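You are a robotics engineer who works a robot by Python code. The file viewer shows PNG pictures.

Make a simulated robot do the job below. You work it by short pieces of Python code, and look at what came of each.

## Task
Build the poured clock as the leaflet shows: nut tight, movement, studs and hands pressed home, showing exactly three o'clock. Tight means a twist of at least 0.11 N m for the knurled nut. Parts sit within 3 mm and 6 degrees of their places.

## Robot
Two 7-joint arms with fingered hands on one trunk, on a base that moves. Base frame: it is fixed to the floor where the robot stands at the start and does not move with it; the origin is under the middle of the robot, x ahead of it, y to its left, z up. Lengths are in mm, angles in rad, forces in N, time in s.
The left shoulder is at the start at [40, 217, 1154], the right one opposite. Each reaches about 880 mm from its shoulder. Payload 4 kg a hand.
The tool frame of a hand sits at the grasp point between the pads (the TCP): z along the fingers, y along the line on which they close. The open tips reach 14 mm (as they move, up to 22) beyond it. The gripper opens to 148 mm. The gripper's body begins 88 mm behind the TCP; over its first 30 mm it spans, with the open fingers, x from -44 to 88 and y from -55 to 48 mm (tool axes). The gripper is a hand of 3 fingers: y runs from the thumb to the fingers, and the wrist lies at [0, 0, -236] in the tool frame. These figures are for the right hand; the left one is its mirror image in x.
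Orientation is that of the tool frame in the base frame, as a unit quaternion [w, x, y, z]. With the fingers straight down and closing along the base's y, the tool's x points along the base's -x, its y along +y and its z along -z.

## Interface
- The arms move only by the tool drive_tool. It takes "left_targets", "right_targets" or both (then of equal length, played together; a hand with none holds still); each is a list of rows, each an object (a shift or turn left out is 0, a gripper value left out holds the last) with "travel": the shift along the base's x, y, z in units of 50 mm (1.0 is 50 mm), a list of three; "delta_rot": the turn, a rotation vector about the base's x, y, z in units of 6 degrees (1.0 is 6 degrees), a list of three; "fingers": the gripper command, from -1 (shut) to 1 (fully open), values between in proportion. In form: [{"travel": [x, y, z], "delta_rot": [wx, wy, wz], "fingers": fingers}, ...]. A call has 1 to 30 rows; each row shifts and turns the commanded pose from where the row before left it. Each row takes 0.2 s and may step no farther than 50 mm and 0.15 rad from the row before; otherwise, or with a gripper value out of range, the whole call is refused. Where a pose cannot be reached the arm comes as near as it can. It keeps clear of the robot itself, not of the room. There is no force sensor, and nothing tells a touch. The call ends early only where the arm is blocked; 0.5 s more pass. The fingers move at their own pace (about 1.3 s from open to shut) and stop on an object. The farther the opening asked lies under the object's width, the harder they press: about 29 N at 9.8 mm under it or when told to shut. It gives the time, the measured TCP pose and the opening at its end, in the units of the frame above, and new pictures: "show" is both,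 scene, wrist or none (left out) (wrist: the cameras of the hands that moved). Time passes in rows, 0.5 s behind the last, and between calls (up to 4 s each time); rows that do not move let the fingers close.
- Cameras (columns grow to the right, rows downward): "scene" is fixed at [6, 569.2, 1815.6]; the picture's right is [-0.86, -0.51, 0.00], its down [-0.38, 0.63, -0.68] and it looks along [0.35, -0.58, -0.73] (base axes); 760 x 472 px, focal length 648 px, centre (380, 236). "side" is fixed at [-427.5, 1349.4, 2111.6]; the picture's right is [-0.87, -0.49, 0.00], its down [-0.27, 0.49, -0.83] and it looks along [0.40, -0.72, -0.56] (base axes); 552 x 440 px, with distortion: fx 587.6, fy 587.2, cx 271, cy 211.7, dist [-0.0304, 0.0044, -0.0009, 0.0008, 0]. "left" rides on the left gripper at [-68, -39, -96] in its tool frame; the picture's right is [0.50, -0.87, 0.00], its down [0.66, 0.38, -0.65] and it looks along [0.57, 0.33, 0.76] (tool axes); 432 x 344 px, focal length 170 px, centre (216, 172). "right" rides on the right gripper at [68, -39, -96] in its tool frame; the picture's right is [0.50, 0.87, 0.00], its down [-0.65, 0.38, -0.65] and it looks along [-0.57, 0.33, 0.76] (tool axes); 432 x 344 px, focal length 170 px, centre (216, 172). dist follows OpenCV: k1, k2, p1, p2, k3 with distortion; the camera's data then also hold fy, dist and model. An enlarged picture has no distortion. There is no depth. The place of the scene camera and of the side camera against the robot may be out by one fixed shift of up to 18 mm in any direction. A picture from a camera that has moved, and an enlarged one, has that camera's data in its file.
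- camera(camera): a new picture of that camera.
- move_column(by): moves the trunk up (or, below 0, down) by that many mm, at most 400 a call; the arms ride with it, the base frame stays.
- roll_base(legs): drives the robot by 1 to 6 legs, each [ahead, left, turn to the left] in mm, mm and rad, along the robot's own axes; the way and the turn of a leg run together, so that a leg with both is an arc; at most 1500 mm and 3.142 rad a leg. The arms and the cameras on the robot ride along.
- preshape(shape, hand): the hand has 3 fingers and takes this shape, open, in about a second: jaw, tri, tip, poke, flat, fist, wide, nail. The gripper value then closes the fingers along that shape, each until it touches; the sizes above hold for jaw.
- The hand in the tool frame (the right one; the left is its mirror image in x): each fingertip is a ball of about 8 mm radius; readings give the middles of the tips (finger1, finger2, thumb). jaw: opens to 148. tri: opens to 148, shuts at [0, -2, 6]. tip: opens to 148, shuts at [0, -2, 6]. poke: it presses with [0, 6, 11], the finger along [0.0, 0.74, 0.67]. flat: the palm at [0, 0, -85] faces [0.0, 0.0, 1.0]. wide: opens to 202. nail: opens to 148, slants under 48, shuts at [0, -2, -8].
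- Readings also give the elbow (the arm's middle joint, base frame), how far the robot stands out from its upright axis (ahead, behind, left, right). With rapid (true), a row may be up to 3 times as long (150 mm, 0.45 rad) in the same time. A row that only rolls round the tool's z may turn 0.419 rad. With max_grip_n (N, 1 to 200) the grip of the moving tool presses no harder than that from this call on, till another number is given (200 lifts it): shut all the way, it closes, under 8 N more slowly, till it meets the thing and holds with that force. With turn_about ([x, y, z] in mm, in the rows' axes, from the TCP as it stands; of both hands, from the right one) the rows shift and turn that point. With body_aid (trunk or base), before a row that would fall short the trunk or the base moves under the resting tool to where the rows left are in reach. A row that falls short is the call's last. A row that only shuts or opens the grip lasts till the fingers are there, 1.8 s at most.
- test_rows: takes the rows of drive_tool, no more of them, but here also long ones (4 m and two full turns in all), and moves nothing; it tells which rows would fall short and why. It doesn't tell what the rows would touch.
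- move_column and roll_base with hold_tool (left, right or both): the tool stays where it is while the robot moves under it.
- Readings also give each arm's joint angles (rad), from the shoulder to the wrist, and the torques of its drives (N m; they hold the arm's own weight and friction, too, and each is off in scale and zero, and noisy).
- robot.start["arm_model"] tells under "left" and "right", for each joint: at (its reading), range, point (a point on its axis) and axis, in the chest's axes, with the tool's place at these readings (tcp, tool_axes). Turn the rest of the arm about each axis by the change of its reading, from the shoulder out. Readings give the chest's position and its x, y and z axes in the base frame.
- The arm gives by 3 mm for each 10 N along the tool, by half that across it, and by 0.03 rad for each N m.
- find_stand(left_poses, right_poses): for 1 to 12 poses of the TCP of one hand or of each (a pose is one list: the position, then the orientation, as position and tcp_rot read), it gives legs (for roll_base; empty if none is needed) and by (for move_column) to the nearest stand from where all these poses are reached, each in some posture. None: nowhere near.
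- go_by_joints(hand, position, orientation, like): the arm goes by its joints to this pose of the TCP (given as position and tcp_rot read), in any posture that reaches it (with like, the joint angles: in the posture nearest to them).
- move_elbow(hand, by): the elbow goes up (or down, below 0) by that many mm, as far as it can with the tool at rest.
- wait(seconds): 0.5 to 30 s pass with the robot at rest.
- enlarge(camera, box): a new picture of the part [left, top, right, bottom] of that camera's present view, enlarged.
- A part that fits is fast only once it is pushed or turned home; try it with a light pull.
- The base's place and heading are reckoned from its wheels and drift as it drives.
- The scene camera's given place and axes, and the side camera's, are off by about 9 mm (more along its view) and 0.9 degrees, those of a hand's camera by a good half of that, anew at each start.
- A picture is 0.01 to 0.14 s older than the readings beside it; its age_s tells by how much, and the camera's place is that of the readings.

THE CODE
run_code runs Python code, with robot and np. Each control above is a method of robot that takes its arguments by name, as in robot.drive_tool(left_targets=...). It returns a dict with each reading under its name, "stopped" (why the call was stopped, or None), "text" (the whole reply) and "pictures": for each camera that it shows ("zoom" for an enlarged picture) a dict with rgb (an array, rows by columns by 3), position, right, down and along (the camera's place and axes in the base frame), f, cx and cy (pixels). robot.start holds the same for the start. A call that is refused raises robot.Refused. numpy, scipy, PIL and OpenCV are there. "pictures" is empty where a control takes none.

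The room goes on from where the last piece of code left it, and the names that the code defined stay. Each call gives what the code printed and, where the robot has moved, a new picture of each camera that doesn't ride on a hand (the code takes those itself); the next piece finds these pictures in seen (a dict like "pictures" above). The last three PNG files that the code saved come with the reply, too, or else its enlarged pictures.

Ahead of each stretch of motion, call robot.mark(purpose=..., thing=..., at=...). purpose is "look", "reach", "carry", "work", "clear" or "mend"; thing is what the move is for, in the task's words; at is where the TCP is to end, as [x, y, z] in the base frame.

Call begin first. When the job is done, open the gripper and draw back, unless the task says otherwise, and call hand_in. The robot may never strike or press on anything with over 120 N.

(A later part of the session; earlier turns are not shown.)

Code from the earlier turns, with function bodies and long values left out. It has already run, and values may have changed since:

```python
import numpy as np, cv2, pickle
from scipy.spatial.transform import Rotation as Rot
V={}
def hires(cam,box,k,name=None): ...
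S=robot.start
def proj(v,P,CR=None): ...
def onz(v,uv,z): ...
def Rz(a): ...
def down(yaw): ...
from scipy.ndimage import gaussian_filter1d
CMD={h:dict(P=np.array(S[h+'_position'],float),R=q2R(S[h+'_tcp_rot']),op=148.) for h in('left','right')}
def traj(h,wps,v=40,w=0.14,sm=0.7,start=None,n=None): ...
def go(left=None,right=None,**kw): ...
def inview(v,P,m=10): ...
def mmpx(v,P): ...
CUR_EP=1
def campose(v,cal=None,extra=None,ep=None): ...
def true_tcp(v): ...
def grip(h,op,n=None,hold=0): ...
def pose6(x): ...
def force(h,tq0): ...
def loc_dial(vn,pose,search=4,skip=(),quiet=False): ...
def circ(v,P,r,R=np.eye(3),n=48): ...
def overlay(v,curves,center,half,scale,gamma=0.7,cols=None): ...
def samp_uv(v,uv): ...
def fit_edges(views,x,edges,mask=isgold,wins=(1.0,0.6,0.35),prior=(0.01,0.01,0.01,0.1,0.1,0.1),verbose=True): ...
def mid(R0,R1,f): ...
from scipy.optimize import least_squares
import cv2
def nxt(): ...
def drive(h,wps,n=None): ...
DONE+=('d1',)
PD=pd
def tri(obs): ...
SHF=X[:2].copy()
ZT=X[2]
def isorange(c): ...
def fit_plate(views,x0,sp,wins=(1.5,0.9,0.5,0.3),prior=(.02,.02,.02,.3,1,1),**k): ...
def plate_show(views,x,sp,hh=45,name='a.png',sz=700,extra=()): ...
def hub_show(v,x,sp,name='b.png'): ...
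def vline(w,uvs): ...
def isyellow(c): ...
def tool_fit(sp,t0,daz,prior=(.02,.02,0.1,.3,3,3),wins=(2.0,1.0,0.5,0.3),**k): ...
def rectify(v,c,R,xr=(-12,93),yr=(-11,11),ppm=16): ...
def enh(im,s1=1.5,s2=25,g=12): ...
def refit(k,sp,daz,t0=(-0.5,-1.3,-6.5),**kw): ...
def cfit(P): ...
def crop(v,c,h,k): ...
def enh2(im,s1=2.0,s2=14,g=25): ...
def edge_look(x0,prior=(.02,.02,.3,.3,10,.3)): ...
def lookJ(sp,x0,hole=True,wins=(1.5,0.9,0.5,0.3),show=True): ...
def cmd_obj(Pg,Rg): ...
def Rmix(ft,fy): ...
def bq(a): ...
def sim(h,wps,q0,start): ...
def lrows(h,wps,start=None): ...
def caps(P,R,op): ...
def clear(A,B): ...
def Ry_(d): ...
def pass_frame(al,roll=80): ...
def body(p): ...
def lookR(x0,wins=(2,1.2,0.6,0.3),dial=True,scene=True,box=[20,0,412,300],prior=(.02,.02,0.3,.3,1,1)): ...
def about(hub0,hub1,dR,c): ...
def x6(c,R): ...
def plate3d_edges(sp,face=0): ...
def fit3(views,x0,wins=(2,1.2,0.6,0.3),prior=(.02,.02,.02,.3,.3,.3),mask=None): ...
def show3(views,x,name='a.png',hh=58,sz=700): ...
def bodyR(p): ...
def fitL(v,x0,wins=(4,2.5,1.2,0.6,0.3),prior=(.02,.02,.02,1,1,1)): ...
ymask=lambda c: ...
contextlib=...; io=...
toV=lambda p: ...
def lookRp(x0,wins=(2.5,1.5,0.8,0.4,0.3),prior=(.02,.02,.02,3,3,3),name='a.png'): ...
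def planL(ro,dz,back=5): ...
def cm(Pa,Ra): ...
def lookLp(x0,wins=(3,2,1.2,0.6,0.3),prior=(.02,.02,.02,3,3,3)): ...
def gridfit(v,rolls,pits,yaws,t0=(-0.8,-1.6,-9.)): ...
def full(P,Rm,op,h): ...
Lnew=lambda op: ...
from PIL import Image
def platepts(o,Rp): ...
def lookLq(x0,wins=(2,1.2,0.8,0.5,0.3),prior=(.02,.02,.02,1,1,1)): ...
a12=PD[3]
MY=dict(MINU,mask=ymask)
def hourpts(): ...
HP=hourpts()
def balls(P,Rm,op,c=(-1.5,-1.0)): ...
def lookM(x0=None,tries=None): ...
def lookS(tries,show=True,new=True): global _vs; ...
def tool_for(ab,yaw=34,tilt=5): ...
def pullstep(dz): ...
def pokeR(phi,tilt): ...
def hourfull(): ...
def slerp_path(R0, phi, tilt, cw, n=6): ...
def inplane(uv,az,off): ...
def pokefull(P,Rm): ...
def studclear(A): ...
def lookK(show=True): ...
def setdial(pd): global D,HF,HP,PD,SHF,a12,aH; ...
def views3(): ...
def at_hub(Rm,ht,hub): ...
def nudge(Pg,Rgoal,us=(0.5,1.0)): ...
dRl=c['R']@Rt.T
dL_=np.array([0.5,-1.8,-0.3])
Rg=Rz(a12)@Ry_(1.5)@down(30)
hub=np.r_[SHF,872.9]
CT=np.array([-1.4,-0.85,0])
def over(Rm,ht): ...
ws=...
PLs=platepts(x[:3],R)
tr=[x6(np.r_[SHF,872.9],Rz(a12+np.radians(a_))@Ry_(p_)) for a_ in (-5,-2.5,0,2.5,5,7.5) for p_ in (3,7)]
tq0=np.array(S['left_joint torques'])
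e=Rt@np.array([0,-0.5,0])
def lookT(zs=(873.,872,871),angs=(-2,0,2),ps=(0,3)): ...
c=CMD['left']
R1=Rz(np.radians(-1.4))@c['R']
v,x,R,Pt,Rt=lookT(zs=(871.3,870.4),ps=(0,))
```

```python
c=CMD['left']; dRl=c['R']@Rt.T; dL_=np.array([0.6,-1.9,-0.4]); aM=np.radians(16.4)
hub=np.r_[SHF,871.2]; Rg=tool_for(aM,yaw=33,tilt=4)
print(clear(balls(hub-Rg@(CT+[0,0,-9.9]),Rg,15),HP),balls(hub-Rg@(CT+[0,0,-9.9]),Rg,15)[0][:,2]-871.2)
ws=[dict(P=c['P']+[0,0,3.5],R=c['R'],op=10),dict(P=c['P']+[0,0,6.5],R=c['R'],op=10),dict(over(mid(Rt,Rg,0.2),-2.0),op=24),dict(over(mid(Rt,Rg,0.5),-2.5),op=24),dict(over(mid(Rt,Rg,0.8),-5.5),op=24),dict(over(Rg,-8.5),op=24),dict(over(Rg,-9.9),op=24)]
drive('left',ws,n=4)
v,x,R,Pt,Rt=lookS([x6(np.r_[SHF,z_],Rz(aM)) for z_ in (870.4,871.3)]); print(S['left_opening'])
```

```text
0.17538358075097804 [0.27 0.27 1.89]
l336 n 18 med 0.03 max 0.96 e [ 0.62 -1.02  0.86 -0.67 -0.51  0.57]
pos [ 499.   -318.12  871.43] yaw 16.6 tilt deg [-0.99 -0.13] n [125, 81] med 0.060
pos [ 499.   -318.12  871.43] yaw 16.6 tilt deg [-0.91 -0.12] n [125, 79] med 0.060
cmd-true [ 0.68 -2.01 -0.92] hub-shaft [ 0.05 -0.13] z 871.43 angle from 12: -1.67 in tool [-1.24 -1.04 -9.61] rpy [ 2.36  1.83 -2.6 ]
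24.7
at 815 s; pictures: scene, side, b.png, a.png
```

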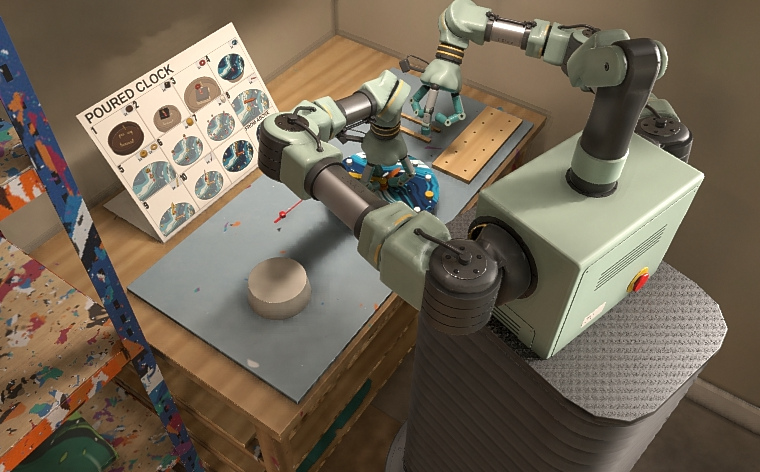

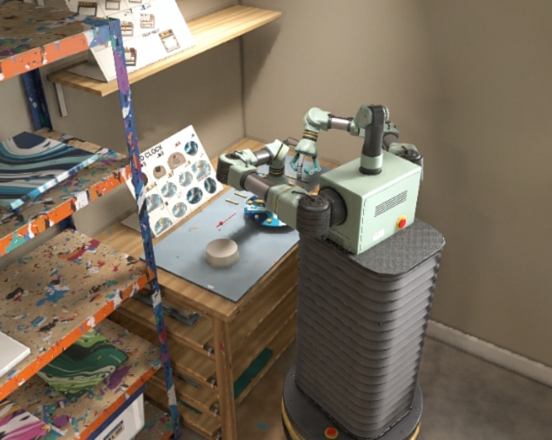

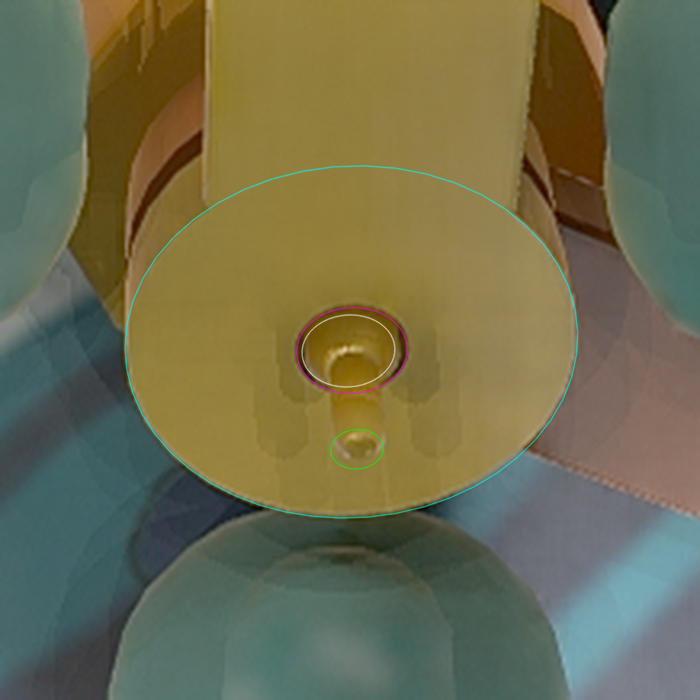

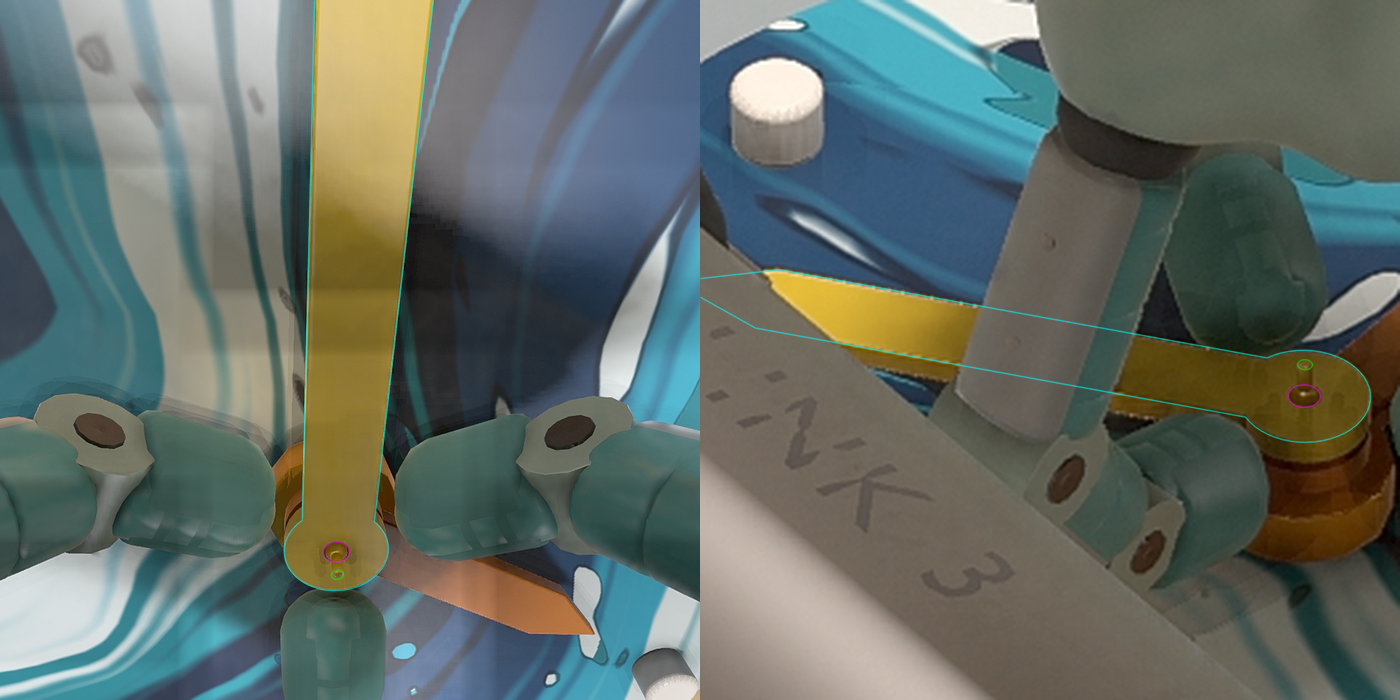

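```python
grip('left',0,n=4,hold=1); print(S['left_opening']); tq0=np.array(S['left_joint torques']); c=CMD['left']
drive('left',[dict(P=c['P']+[0,0,z_],R=c['R'],op=0) for z_ in (1.2,2.4,3.4)])
print(force('left',tq0),S['left_opening'])
v,x,R,Pt,Rt=lookS([x6(np.r_[SHF,z_],Rz(aM)) for z_ in (871.4,873)])
```

```text
15.7
[ 0.21 -0.32 -2.85] 14.7
l337 n 18 med 0.04 max 0.78 e [ 0.05 -0.73 -0.11 -1.42  0.22 -1.03]
pos [ 499.01 -318.08  871.31] yaw 16.5 tilt deg [-1.84 -0.6 ] n [100, 43] med 0.061
pos [ 499.02 -318.08  871.31] yaw 16.5 tilt deg [-1.76 -0.59] n [100, 43] med 0.062
cmd-true [ 0.96 -2.17  1.83] hub-shaft [ 0.07 -0.09] z 871.31 angle from 12: -1.51 in tool [-1.34 -1.27 -8.82] rpy [ 1.34  1.6  -2.71]
at 817 s; pictures: scene, side, b.png, a.png
```

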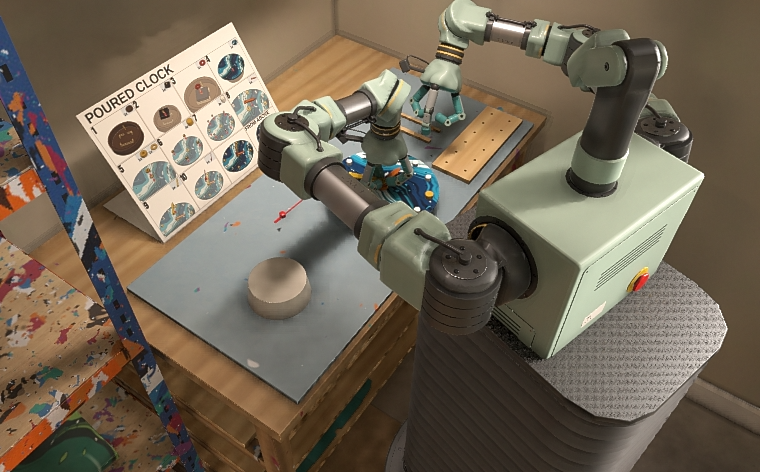

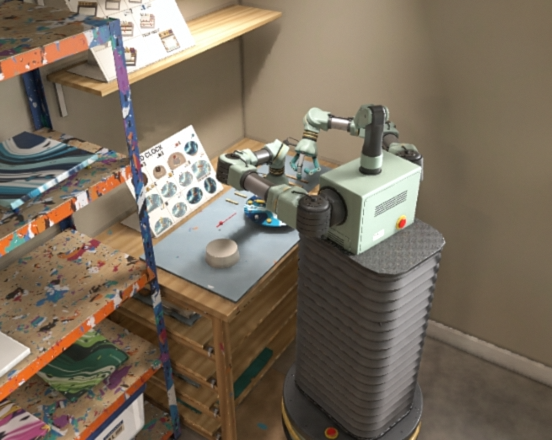

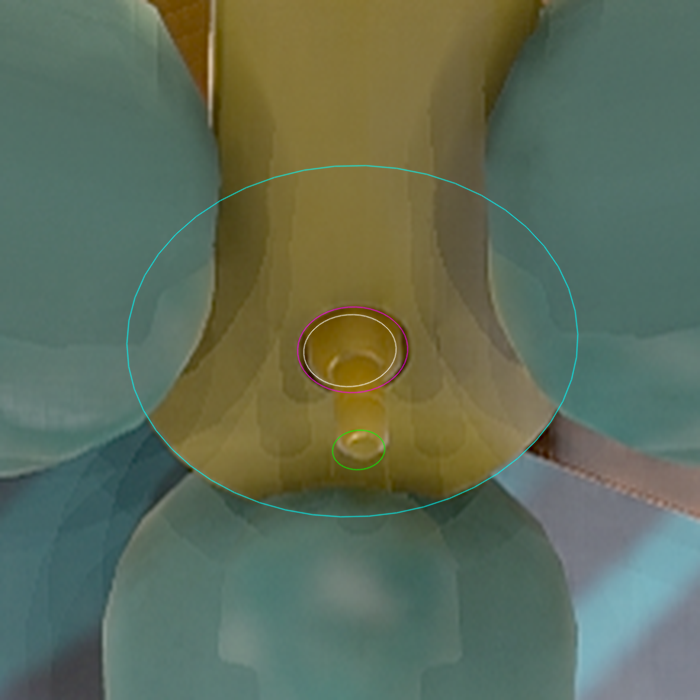

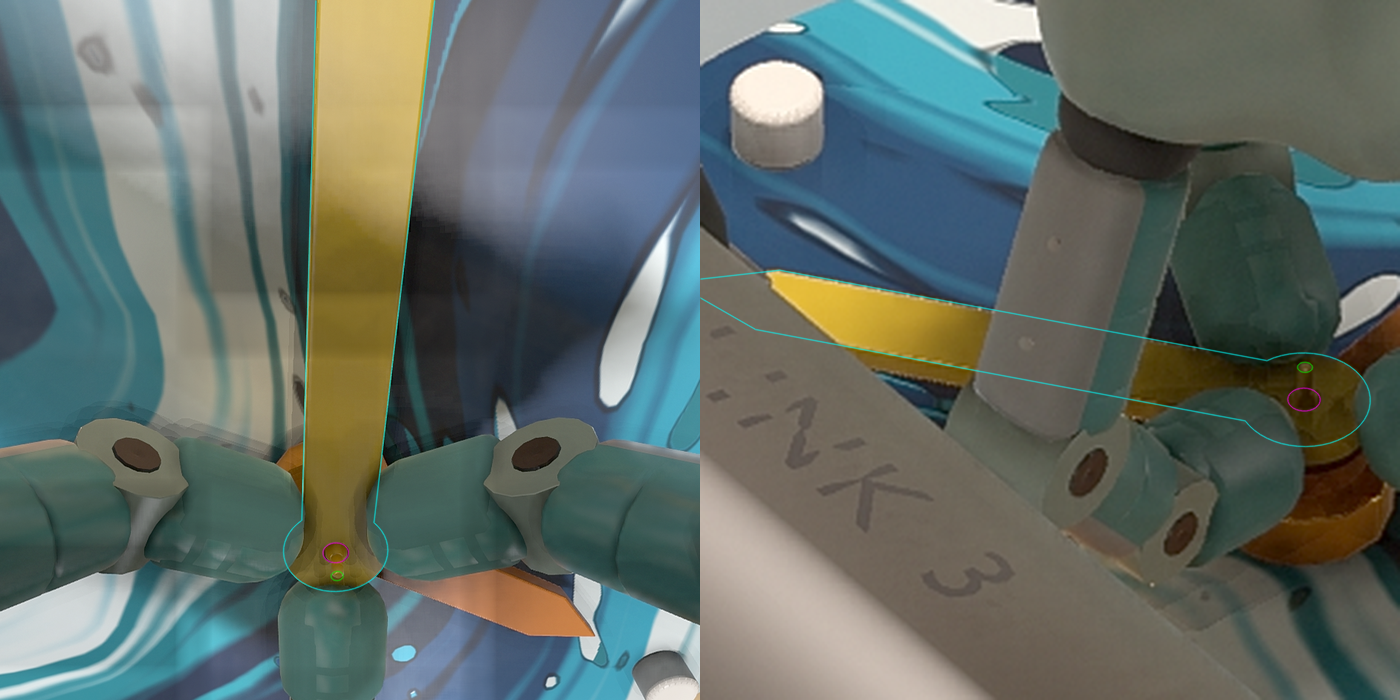

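```python
s=hires('scene',[262,180,322,235],6,'sec0'); 
lf=hires('scene',[185,85,285,205],6)
Image.fromarray(cv2.resize(s['rgb'],None,fx=3,fy=3,interpolation=cv2.INTER_CUBIC)).save('a.png'); Image.fromarray(cv2.resize(lf['rgb'],None,fx=1.5,fy=1.5,interpolation=cv2.INTER_CUBIC)).save('b.png')
# earlier hand-camera views that show the second hand
Q=np.array([654,-160,818.]); c_=[]
for k,w in V.items():
    try:
        if w['cam'] in('left','right') and inview(w,Q,20):
            uv=proj(w,Q).astype(int); p=w['rgb'][uv[1]-2:uv[1]+3,uv[0]-2:uv[0]+3].reshape(-1,3).mean(0)
            if p[0]>1.8*p[1]: c_.append((round(mmpx(w,Q),3),k))
    except Exception as e: pass
print(sorted(c_)[:20])
```

```text
[(np.float64(0.208), 'r265'), (np.float64(0.209), 'r266'), (np.float64(0.209), 'r268'), (np.float64(0.209), 'r273'), (np.float64(0.221), 'r264'), (np.float64(0.225), 'r153'), (np.float64(0.229), 'r154'), (np.float64(0.231), 'r155'), (np.float64(0.233), 'r275'), (np.float64(0.233), 'r277'), (np.float64(0.262), 'r134'), (np.float64(0.264), 'r135'), (np.float64(0.265), 'r133'), (np.float64(0.266), 'r136'), (np.float64(0.267), 'r132'), (np.float64(0.277), 'r163'), (np.float64(0.279), 'r164'), (np.float64(0.282), 'r162'), (np.float64(0.282), 'r165'), (np.float64(0.283), 'r161')]
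at 817 s; pictures: a.png, b.png
```

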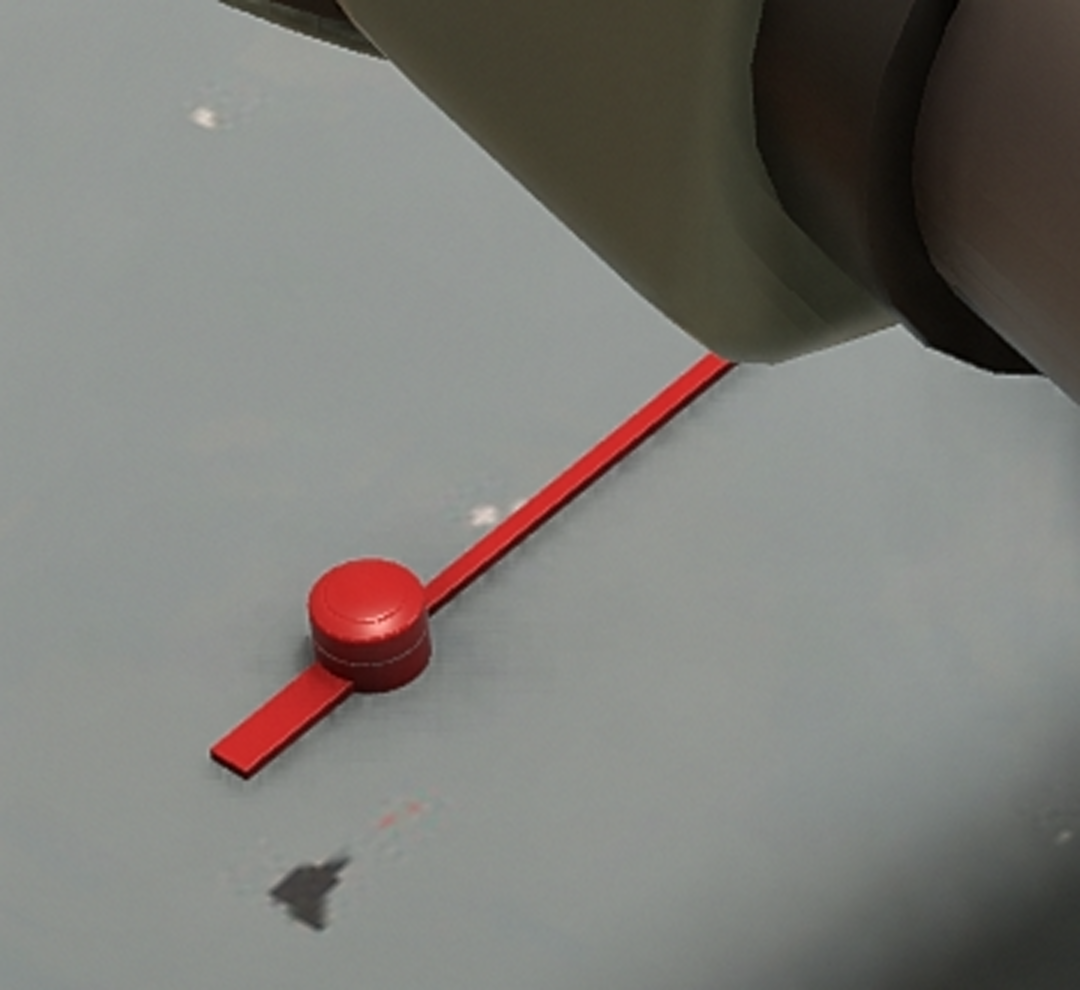

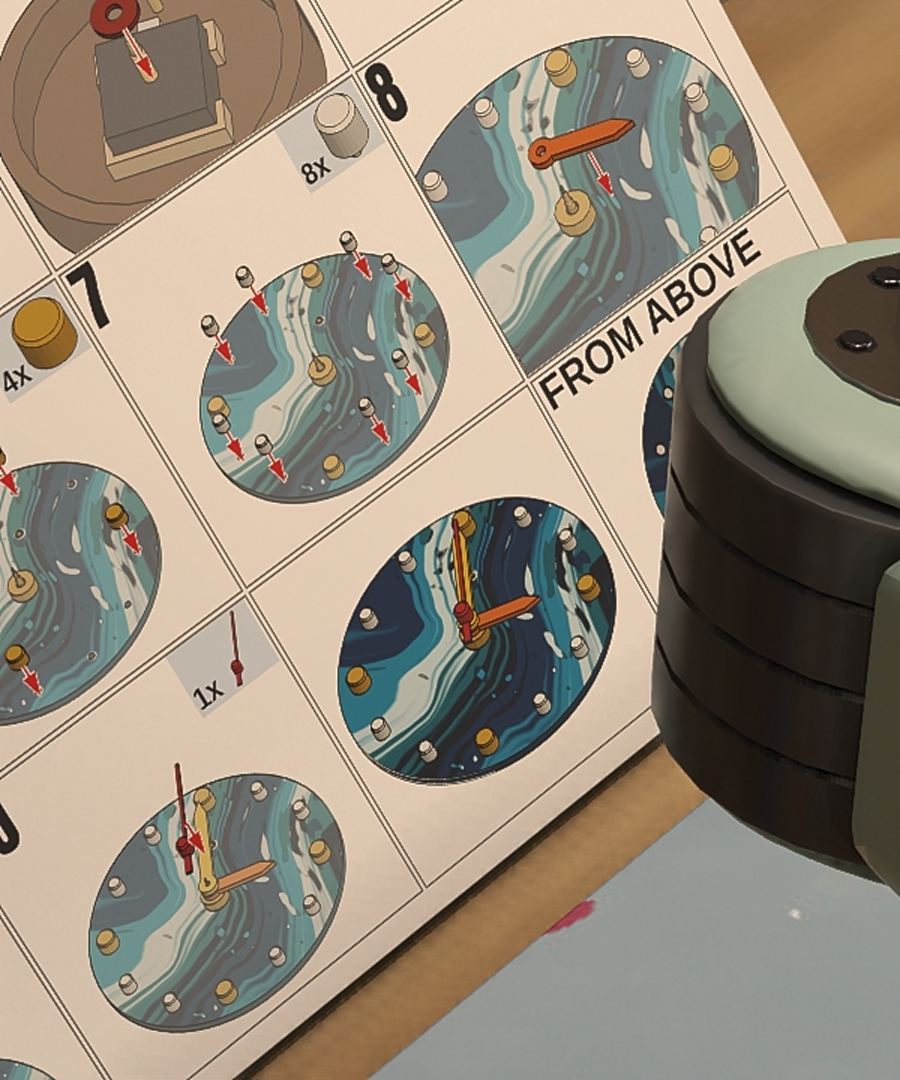

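```python
s=V['sec0']
def px(u,v_): return np.array([u/3.,v_/3.])
for nm,uv,z_ in (('tailA',(211,753),815.5),('tailB',(246,772),815.5),('tailB bottom',(247,780),814),('tail root A',(317,665),815.5),('tail root B',(351,684),815.5),('blade L',(424,587),815.5),('blade L far',(712,353),815.5),('blade R',(430,606),815.5),('blade R far',(730,361),815.5),('cap base front',(375,692),814),('cap top',(368,600),823)):
    print(nm,onz(s,px(*uv),z_))
print(mmpx(s,np.array([654,-160,818.])),S['left_joint angles'])
```

```text
tailA [ 660.28 -135.22  815.5 ]
tailB [ 654.88 -134.89  815.5 ]
tailB bottom [ 654.97 -134.96  814.  ]
tail root A [ 658.27 -153.52  815.5 ]
tail root B [ 652.93 -153.1   815.5 ]
blade L [ 655.13 -170.79  815.5 ]
blade L far [ 648.89 -221.84  815.5 ]
blade R [ 652.62 -168.58  815.5 ]
blade R far [ 646.21 -221.85  815.5 ]
cap base front [ 650.68 -154.62  814.  ]
cap top [ 654.61 -159.96  823.  ]
0.35958275817465496 [1.607, 0.136, -1.785, 1.55, -2.053, 1.569, 0.602]
at 817 s; pictures: none, as the robot has not moved
```

```python
sf=hires('scene',[0,0,760,472],1)
for uv in ((166,242),(250,182)): print('leaflet foot',onz(sf,np.array(uv,float),810))
CS=np.array([654.6,-160.4,814.]); bS=np.radians(-96.6)
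RP=Rz(bS)@down(63); PP=np.r_[CS[:2],0]-RP@CT+[0,0,842.]
c=CMD['left']
w=[dict(P=c['P']+[0,0,14],R=mid(c['R'],down(49),0.7),op=25,v=9),dict(P=np.r_[c['P'][:2]+[14,14],897],R=mid(down(49),RP,0.1),v=20),dict(P=np.r_[PP[:2]-[28,28],888],R=mid(down(49),RP,0.9),v=34),dict(P=PP+[0,0,14],R=RP,v=18),dict(P=PP,v=10)]
st=dict(c,op=25,P=c['P']-[0,0,2])
t,out,worst,zmin=sim('left',w,S['left_joint angles'],st); print(len(t),worst,out[-1][0].round(2))
vr_=hires('right',[200,150,230,180],1); vr_['ep']=CUR_EP; vr_['e']=np.zeros(6); PtR,RtR=true_tcp(vr_); RHp=pokefull(PtR,RtR)
PM=platepts(np.r_[SHF,871.4],Rz(aM))
print('minute',[round(clear(full(p['P'],p['R'],25,'left'),PM)) for p in t]); print('studs',[round(studclear(full(p['P'],p['R'],25,'left'))) for p in t]); print('right',min(clear(full(p['P'],p['R'],25,'left'),RHp) for p in t))
A=full(PP-[0,0,30],RP,25,'left'); print('max x',(A[0][:,0]+A[1]).max()); Image.fromarray(sf['rgb']).save('a.png')
```

```text
leaflet foot [819.51  24.63 810.  ]
leaflet foot [ 785.31 -211.43  810.  ]
18 0.5150574754373781 [ 1.65  0.42 -1.98  1.28 -1.81  1.46 -1.41]
minute [2, 7, 14, 22, 26, 26, 26, 29, 33, 38, 48, 60, 71, 78, 83, 86, 86, 85]
studs [47, 52, 59, 59, 52, 43, 36, 35, 35, 33, 37, 43, 46, 49, 53, 55, 53, 51]
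right 90.56113233892808
max x 721.2928032360601
at 817 s; pictures: a.png
```

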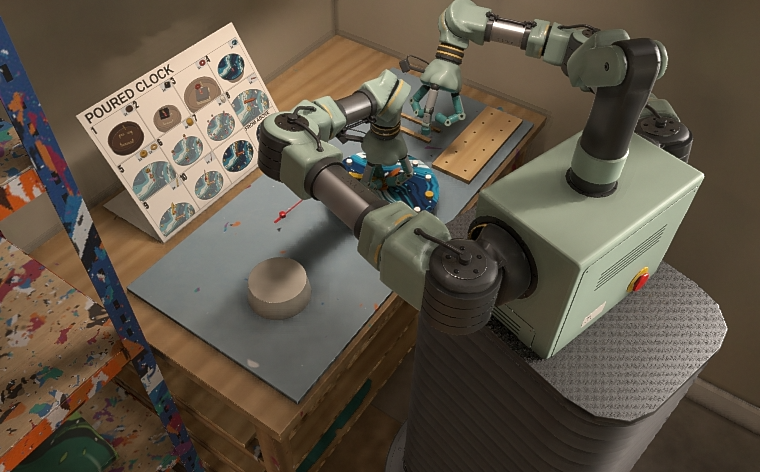

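```python
c=CMD['left']
robot.mark(purpose='clear',thing='minute hand',at=(c['P']+[0,0,14]).tolist())
drive('left',[dict(P=c['P']-[0,0,1.8],R=c['R'],op=25)],n=5)
PP[2]=828.; c=CMD['left']
w=[dict(P=c['P']+[0,0,15],R=mid(c['R'],down(49),0.7),op=25,v=9),dict(P=np.r_[c['P'][:2]+[14,14],895],R=mid(down(49),RP,0.1),v=20),dict(P=np.r_[PP[:2]-[28,28],884],R=mid(down(49),RP,0.9),v=34),dict(P=PP+[0,0,16],R=RP,v=20),dict(P=PP,v=10)]
robot.mark(purpose='reach',thing='second hand',at=np.r_[PP[:2],812].tolist())
go(left=traj('left',w))
i=nxt(); v=hires('left',[100,0,412,240],6,'l%d'%i); v['ep']=CUR_EP; v['e']=np.zeros(6); Pt,Rt=true_tcp(v); print(CMD['left']['P']-Pt,S['left_opening'])
Image.fromarray(v['rgb']).resize((1404,1080),Image.LANCZOS).save('a.png')
im,_=overlay(v,[circ(v,CS,7),circ(v,CS+[0,0,8.3],7)],proj(v,CS+[0,0,4]),200,2.5); Image.fromarray(im).save('b.png')
```

```text
[ 0.71 -1.86 -0.28] 24.1
at 821 s; pictures: scene, side, a.png, b.png
```

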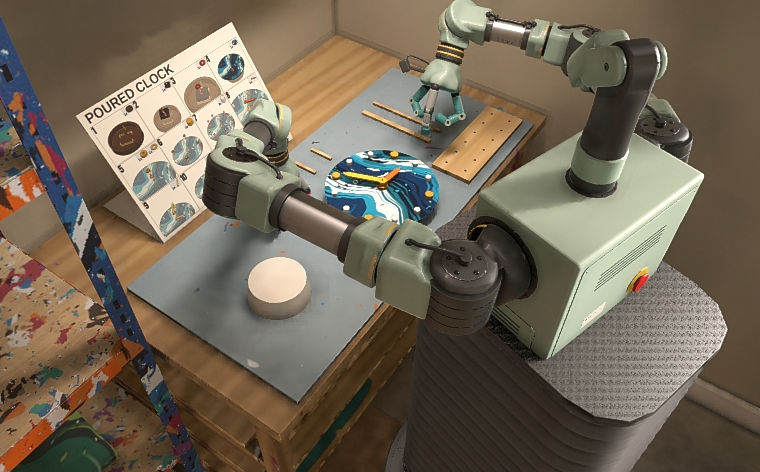

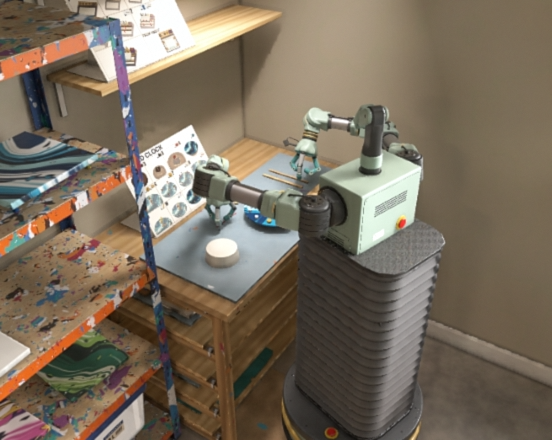

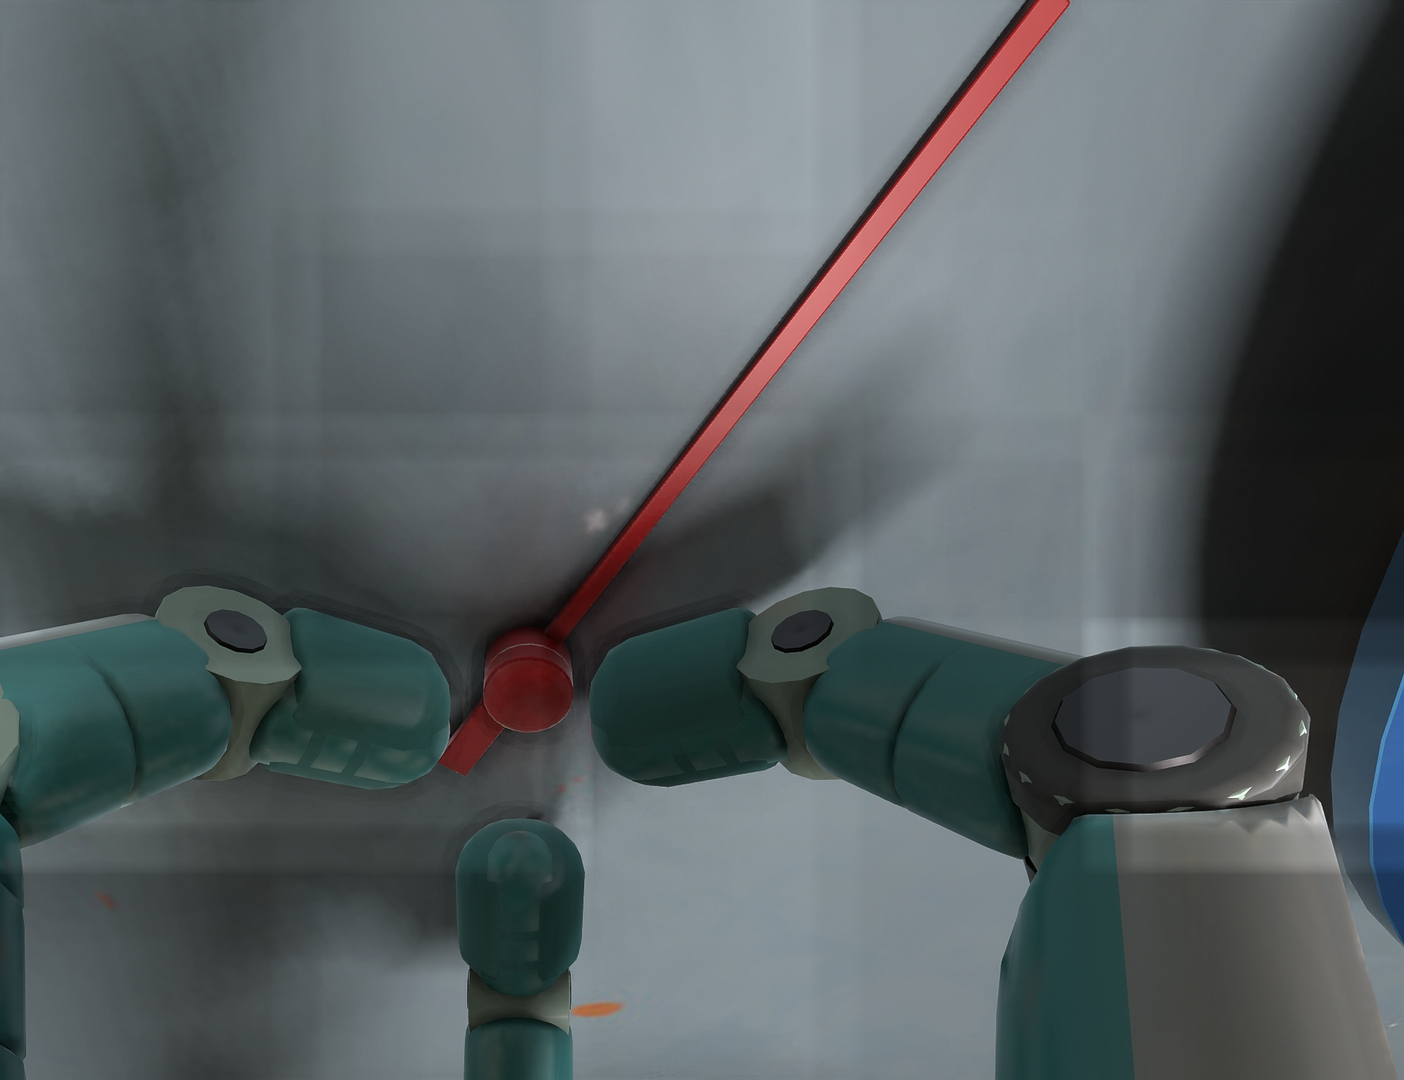

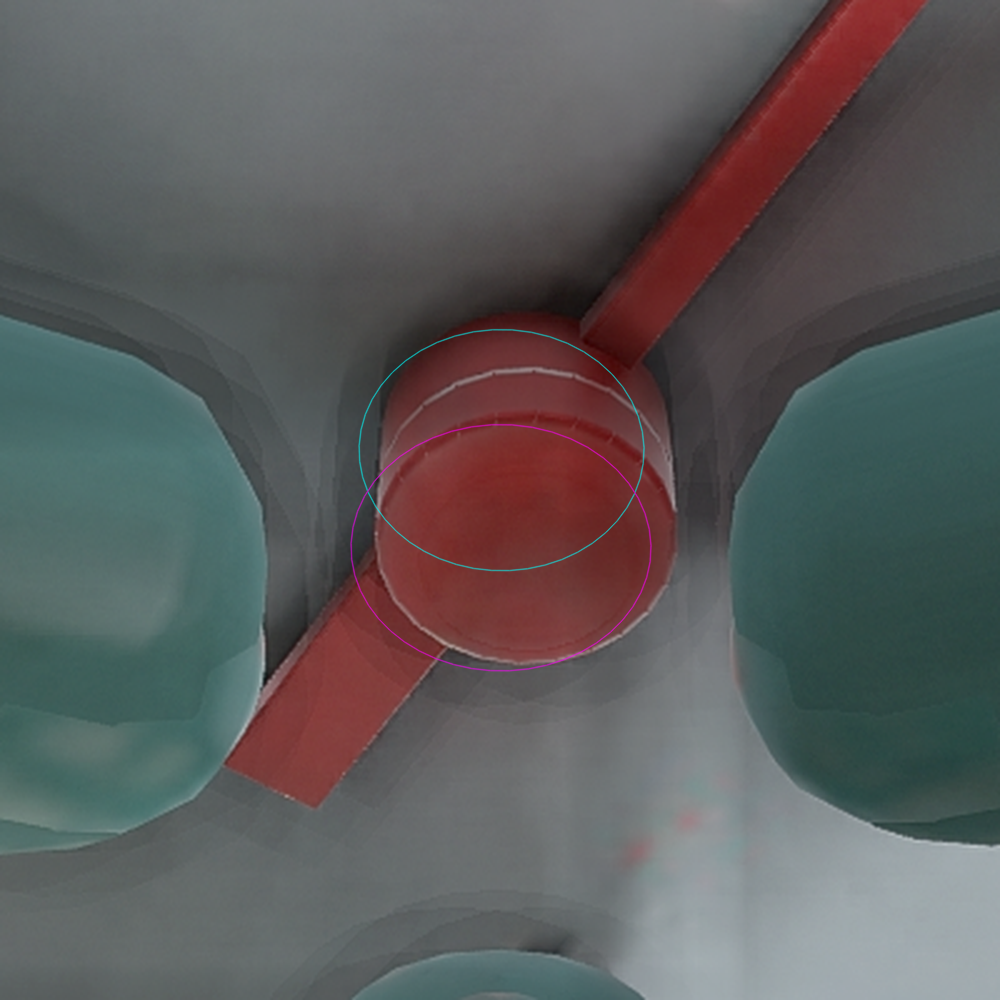

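```python
SEC=dict(r=7.,H=8.6,seam=4.9,wb=1.5,th=1.5,wt=2.75,Lt=26.,L=88.)
isred=lambda c:(c[...,0]>c[...,1]*1.35)&(c[...,0]>c[...,2]*1.3)&(c[...,1]<c[...,2]*1.45+6)
def sec_edges(sp,parts='cbt'):
    r,H,sm_,wb,th,wt,Lt,L=[sp[k] for k in('r','H','seam','wb','th','wt','Lt','L')]
    def f(C):
        E=[]; ac=np.arctan2(C[1],C[0]); dd=np.hypot(C[0],C[1]); at=np.arccos(min(1,7/dd))
        ring=lambda a,z:([r*np.cos(a),r*np.sin(a),z],[-np.sin(a),np.cos(a),0])
        if 'c' in parts:
            for sg in(1,-1):
                for z in np.linspace(2.5,7,6): E.append(([r*np.cos(ac+sg*at),r*np.sin(ac+sg*at),z],[0,0,1]))
            for a in ac+np.linspace(-1.25,1.25,21):
                if abs(np.sin(a))>(0.33 if np.cos(a)>0 else 0.55): E.append(ring(a,0))
            for a in ac+np.linspace(-np.pi,np.pi,44,endpoint=False): E.append(ring(a,H))
        if 's' in parts:
            for a in ac+np.linspace(-1.1,1.1,17): E.append(ring(a,sm_))
        for on,w,xs in(('b',wb,np.arange(11,84,3.)),('t',wt,-np.arange(11,25,1.5))):
            if on not in parts: continue
            for sg in(1,-1):
                for x_ in xs: E.append(([x_,sg*w,0 if sg*C[1]>w+1 else th],[1,0,0]))
        if 't' in parts:
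            for y in np.linspace(-1.8,1.8,5): E.append(([-Lt,y,0 if C[0]<-Lt else th],[0,1,0]))
        return np.array([e[0] for e in E],float),np.array([e[1] for e in E],float)
    return f
def sec_show(views,x,name='b.png',hh=22,sz=800,ctr=(0,0,4),extra=()):
    R=pose6(x); sp=SEC; ims=[]
    for v in views:
        T=lambda P:proj(v,np.array(P,float)@R.T+x[:3]); c=x[:3]+R@np.array(ctr,float); h=int(hh/mmpx(v,c))
        cs=[circ(v,x[:3],sp['r'],R),circ(v,x[:3]+R[:,2]*sp['H'],sp['r'],R),T([[7,sp['wb'],sp['th']],[sp['L'],sp['wb'],sp['th']],[sp['L'],-sp['wb'],sp['th']],[7,-sp['wb'],sp['th']]]),T([[-6.5,sp['wt'],sp['th']],[-sp['Lt'],sp['wt'],sp['th']],[-sp['Lt'],-sp['wt'],sp['th']],[-6.5,-sp['wt'],sp['th']]])]+[circ(v,p,r_) for p,r_ in extra]
        ims.append(cv2.resize(overlay(v,cs,proj(v,c),h,sz/2/h,gamma=0.65)[0],(sz,sz)))
    Image.fromarray(np.hstack(ims)).save(name)
def fit_dims(v,x,keys,parts='cbts'):
    for win in (0.8,0.5,0.3):
        R=pose6(x); Cl=R.T@(campose(v)[0]-x[:3]); P,Tn=sec_edges(SEC,parts)(Cl); X=P@R.T+x[:3]
        uv=proj(v,X); tv=proj(v,X+0.1*Tn@R.T)-uv; tv/=np.linalg.norm(tv,axis=1)[:,None]; nv=np.c_[-tv[:,1],tv[:,0]]; mp=mmpx(v,x[:3]); ts=np.arange(-win-0.4,win+0.41,0.04)
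        c=np.mean([samp_uv(v,uv[:,None]+nv[:,None]*(ts/mp)[None,:,None]+tv[:,None]*o/mp) for o in(-0.3,0,0.3)],0)
        g=np.linalg.norm(gaussian_filter1d(np.log(c+12),3,axis=1,order=1),axis=2)[:,10:-10]; i=g.argmax(1); ok=(i>0)&(i<g.shape[1]-1)&(g.max(1)>0.008); u=uv+nv*(ts[10:-10][i]/mp)[:,None]
        def res(p):
            sp=dict(SEC,**dict(zip(keys,p[3:]))); xx=np.r_[p[:2],x[2],p[2],0,0]; Rr=pose6(xx)
            return np.r_[(((proj(v,sec_edges(sp,parts)(Cl)[0]@Rr.T+xx[:3])-u)*nv).sum(1)*mp)[ok],0.05*(p[3:]-[SEC[k] for k in keys])]
        s_=least_squares(res,np.r_[x[:2],x[3],[SEC[k] for k in keys]],loss='cauchy',f_scale=0.1); x=np.r_[s_.x[:2],x[2],s_.x[2],0,0]; SEC.update(dict(zip(keys,s_.x[3:])))
    print(x[:3],np.degrees(x[3]),{k:round(float(val),2) for k,val in SEC.items()},ok.sum(),np.median(np.abs(s_.fun))); return x
x0=np.r_[onz(v,proj(v,CS)+np.array([25,-15])/2.5,814),bS,0,0]
xs,Rs=fit_edges([v],x0,sec_edges(SEC),mask=isred,wins=(1.5,0.9,0.5,0.3),prior=(.02,.02,30,.3,100,100))
xs=fit_dims(v,xs,['r','H','seam','wb','wt','Lt','th'])
xsc,_=fit_edges([V['sec0']],np.r_[CS,bS,0,0],sec_edges(SEC),mask=isred,wins=(1.2,0.7,0.4),prior=(.02,.02,30,.3,100,100))
sec_show([v],xs,'a.png',sz=900); sec_show([V['sec0']],xsc,'b.png',sz=800,hh=28)
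print('cap in tool',Rt.T@(xs[:3]-Pt),Rt[:,2])
```

```text
pos [ 653.96 -161.68  814.  ] yaw -96.8 tilt deg [-0.01  0.01] n [115] med 0.066
[ 654.01 -161.77  814.  ] -96.60412204487574 {'r': 6.98, 'H': 8.77, 'seam': 4.9, 'wb': 1.52, 'th': 2.02, 'wt': 2.94, 'Lt': 24.76, 'L': 88.0} 160 0.029613277839140365
pos [ 654.85 -159.92  814.  ] yaw -97.4 tilt deg [0.01 0.02] n [99] med 0.097
cap in tool [-3.32 -3.46 14.27] [-0.  0. -1.]
at 821 s; pictures: a.png, b.png
```

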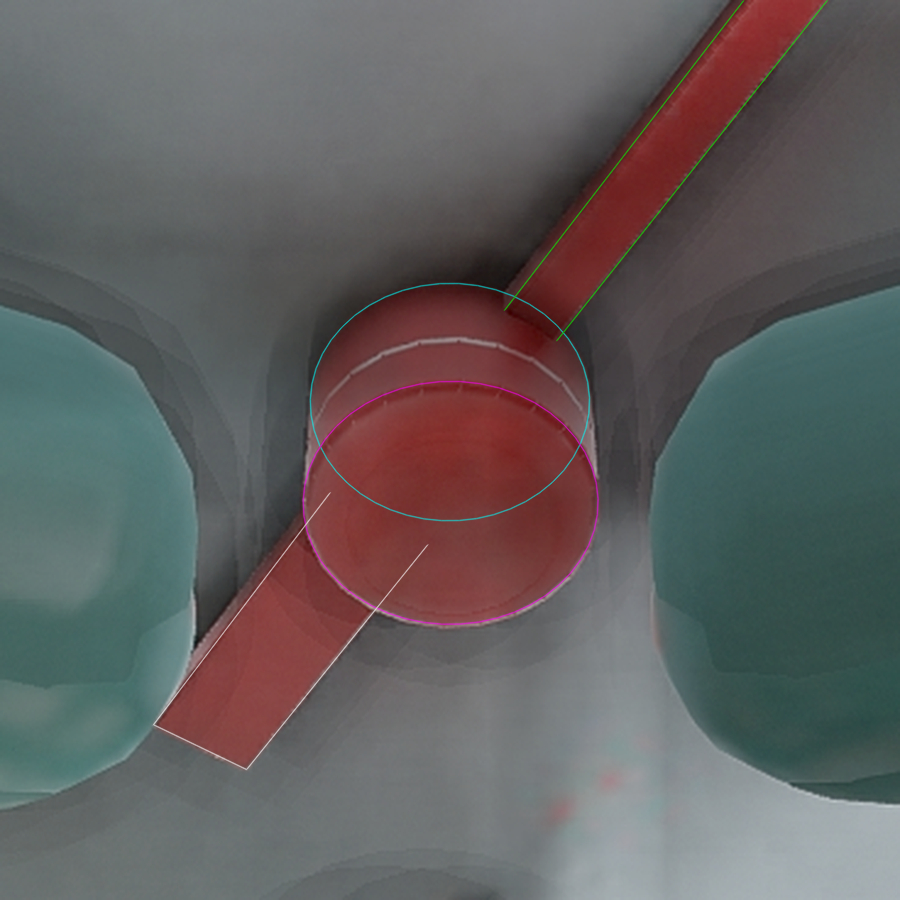

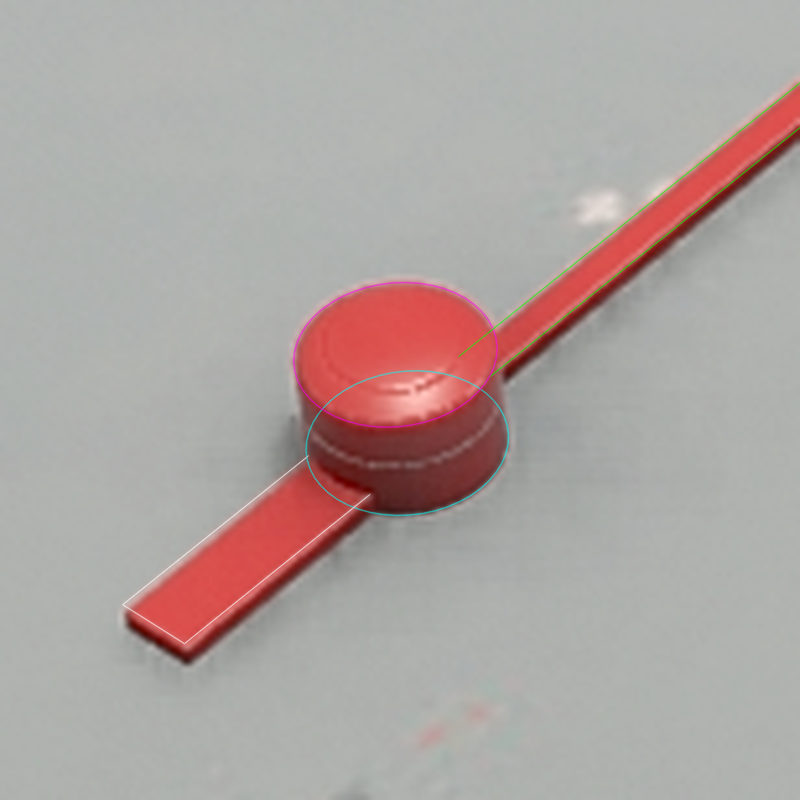

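```python
SEC.update(r=7.,wb=1.5,th=2.,wt=3.,Lt=24.85,H=8.8)
c=CMD['left']; e=Rt@(Rt.T@(xs[:3]-Pt)-(CT+[0,0,-2.0])); print(e)
go(left=traj('left',[dict(P=c['P']+[e[0],e[1],e[2]*0.45],v=7),dict(P=c['P']+e,v=4,op=24)],sm=0.5))
def lookC(x0,prior=(.02,.02,30,.3,100,100),wins=(1.5,0.9,0.5,0.3),parts='cbt'):
    v=hires('left',[130,20,380,230],6,'l%d'%nxt()); v['ep']=CUR_EP; v['e']=np.zeros(6); Pt,Rt=true_tcp(v)
    x,R=fit_edges([v],x0,sec_edges(SEC,parts),mask=isred,wins=wins,prior=prior)
    print('cmd-true',CMD['left']['P']-Pt,'cap base in tool',Rt.T@(x[:3]-Pt),'rpy',Rot.from_matrix(down(63)@Rt.T@R).as_euler('xyz',degrees=True),'op',S['left_opening']); sec_show([v],x,'a.png',sz=900)
    return v,x,R,Pt,Rt
v,xs,Rs,Pt,Rt=lookC(xs,prior=(.02,.02,.1,.3,100,100),wins=(2.2,1.5,0.9,0.5,0.3))
```

```text
[  0.12  -3.22 -16.28]
pos [ 654.31 -162.16  814.39] yaw -96.5 tilt deg [-0.01  0.03] n [109] med 0.030
cmd-true [-0.01 -1.71 -0.21] cap base in tool [-1.18 -1.29 -2.45] rpy [0.05 0.09 0.22] op 24.1
at 822 s; pictures: scene, side, a.png
```

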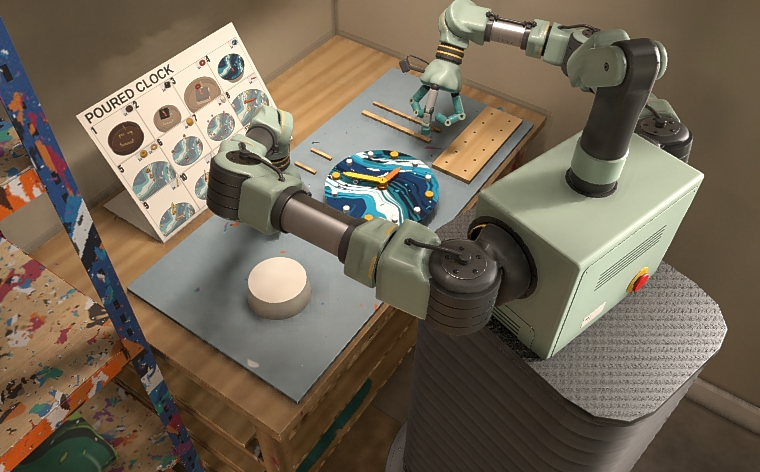

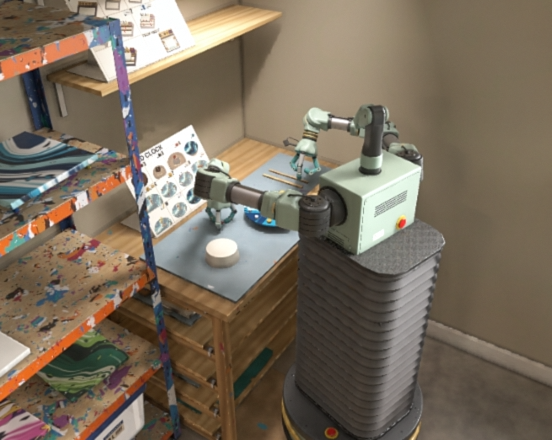

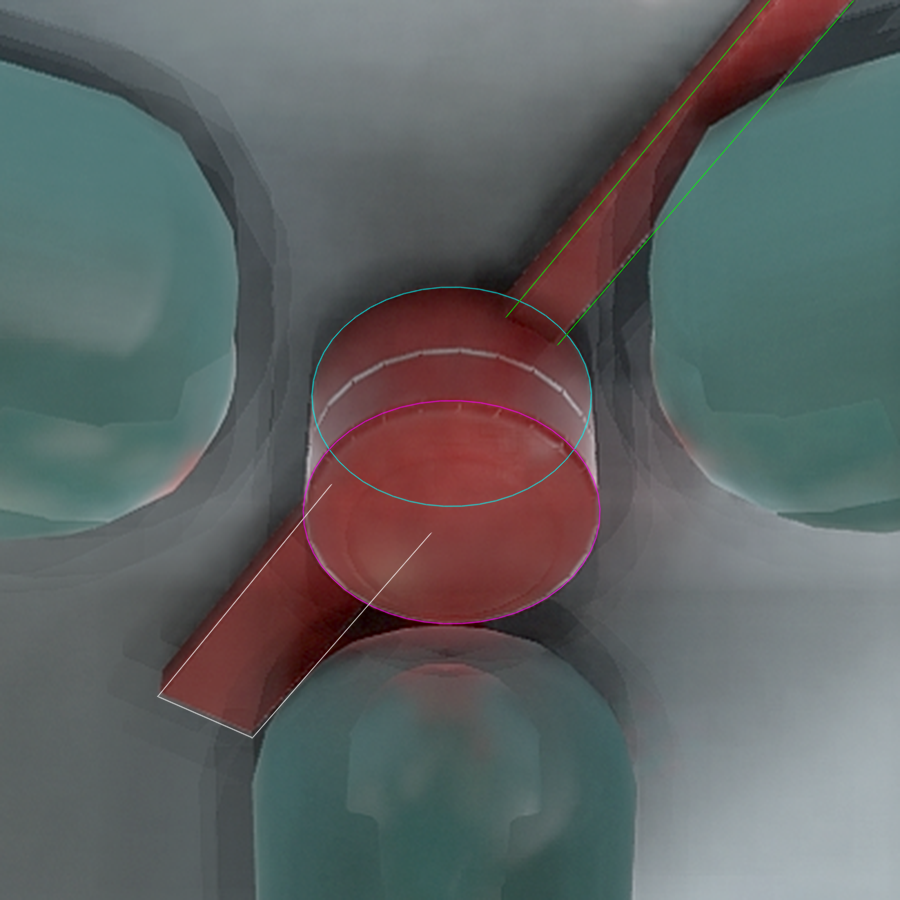

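```python
grip('left',0,n=4,hold=1); print(S['left_opening'],S['left_fingertips'])
c=CMD['left']; robot.mark(purpose='carry',thing='second hand',at=np.r_[SHF,871].tolist())
drive('left',[dict(P=c['P']+[0,0,z_],R=c['R'],op=0) for z_ in (1.5,4.5,8)])
x0=xs.copy(); x0[2]+=7.6
v,xs2,Rs2,Pt,Rt=lookC(x0,prior=(.02,.02,.05,.3,1,1),wins=(2,1.2,0.7,0.4,0.3))
Image.fromarray(v['rgb']).resize((1000,840),Image.LANCZOS).save('b.png')
```

```text
10.9 [[-11.9, 6.6, -7.7], [12.1, 6.7, -7.5], [-0.2, -12.9, -8.0]]
pos [ 654.78 -158.46  820.99] yaw -98.7 tilt deg [ 3.97 -7.86] n [85] med 0.025
cmd-true [ 1.11 -2.45 -0.58] cap base in tool [-0.87  2.06 -0.69] rpy [ 7.18  5.18 -1.61] op 10.8
at 825 s; pictures: scene, side, a.png, b.png
```

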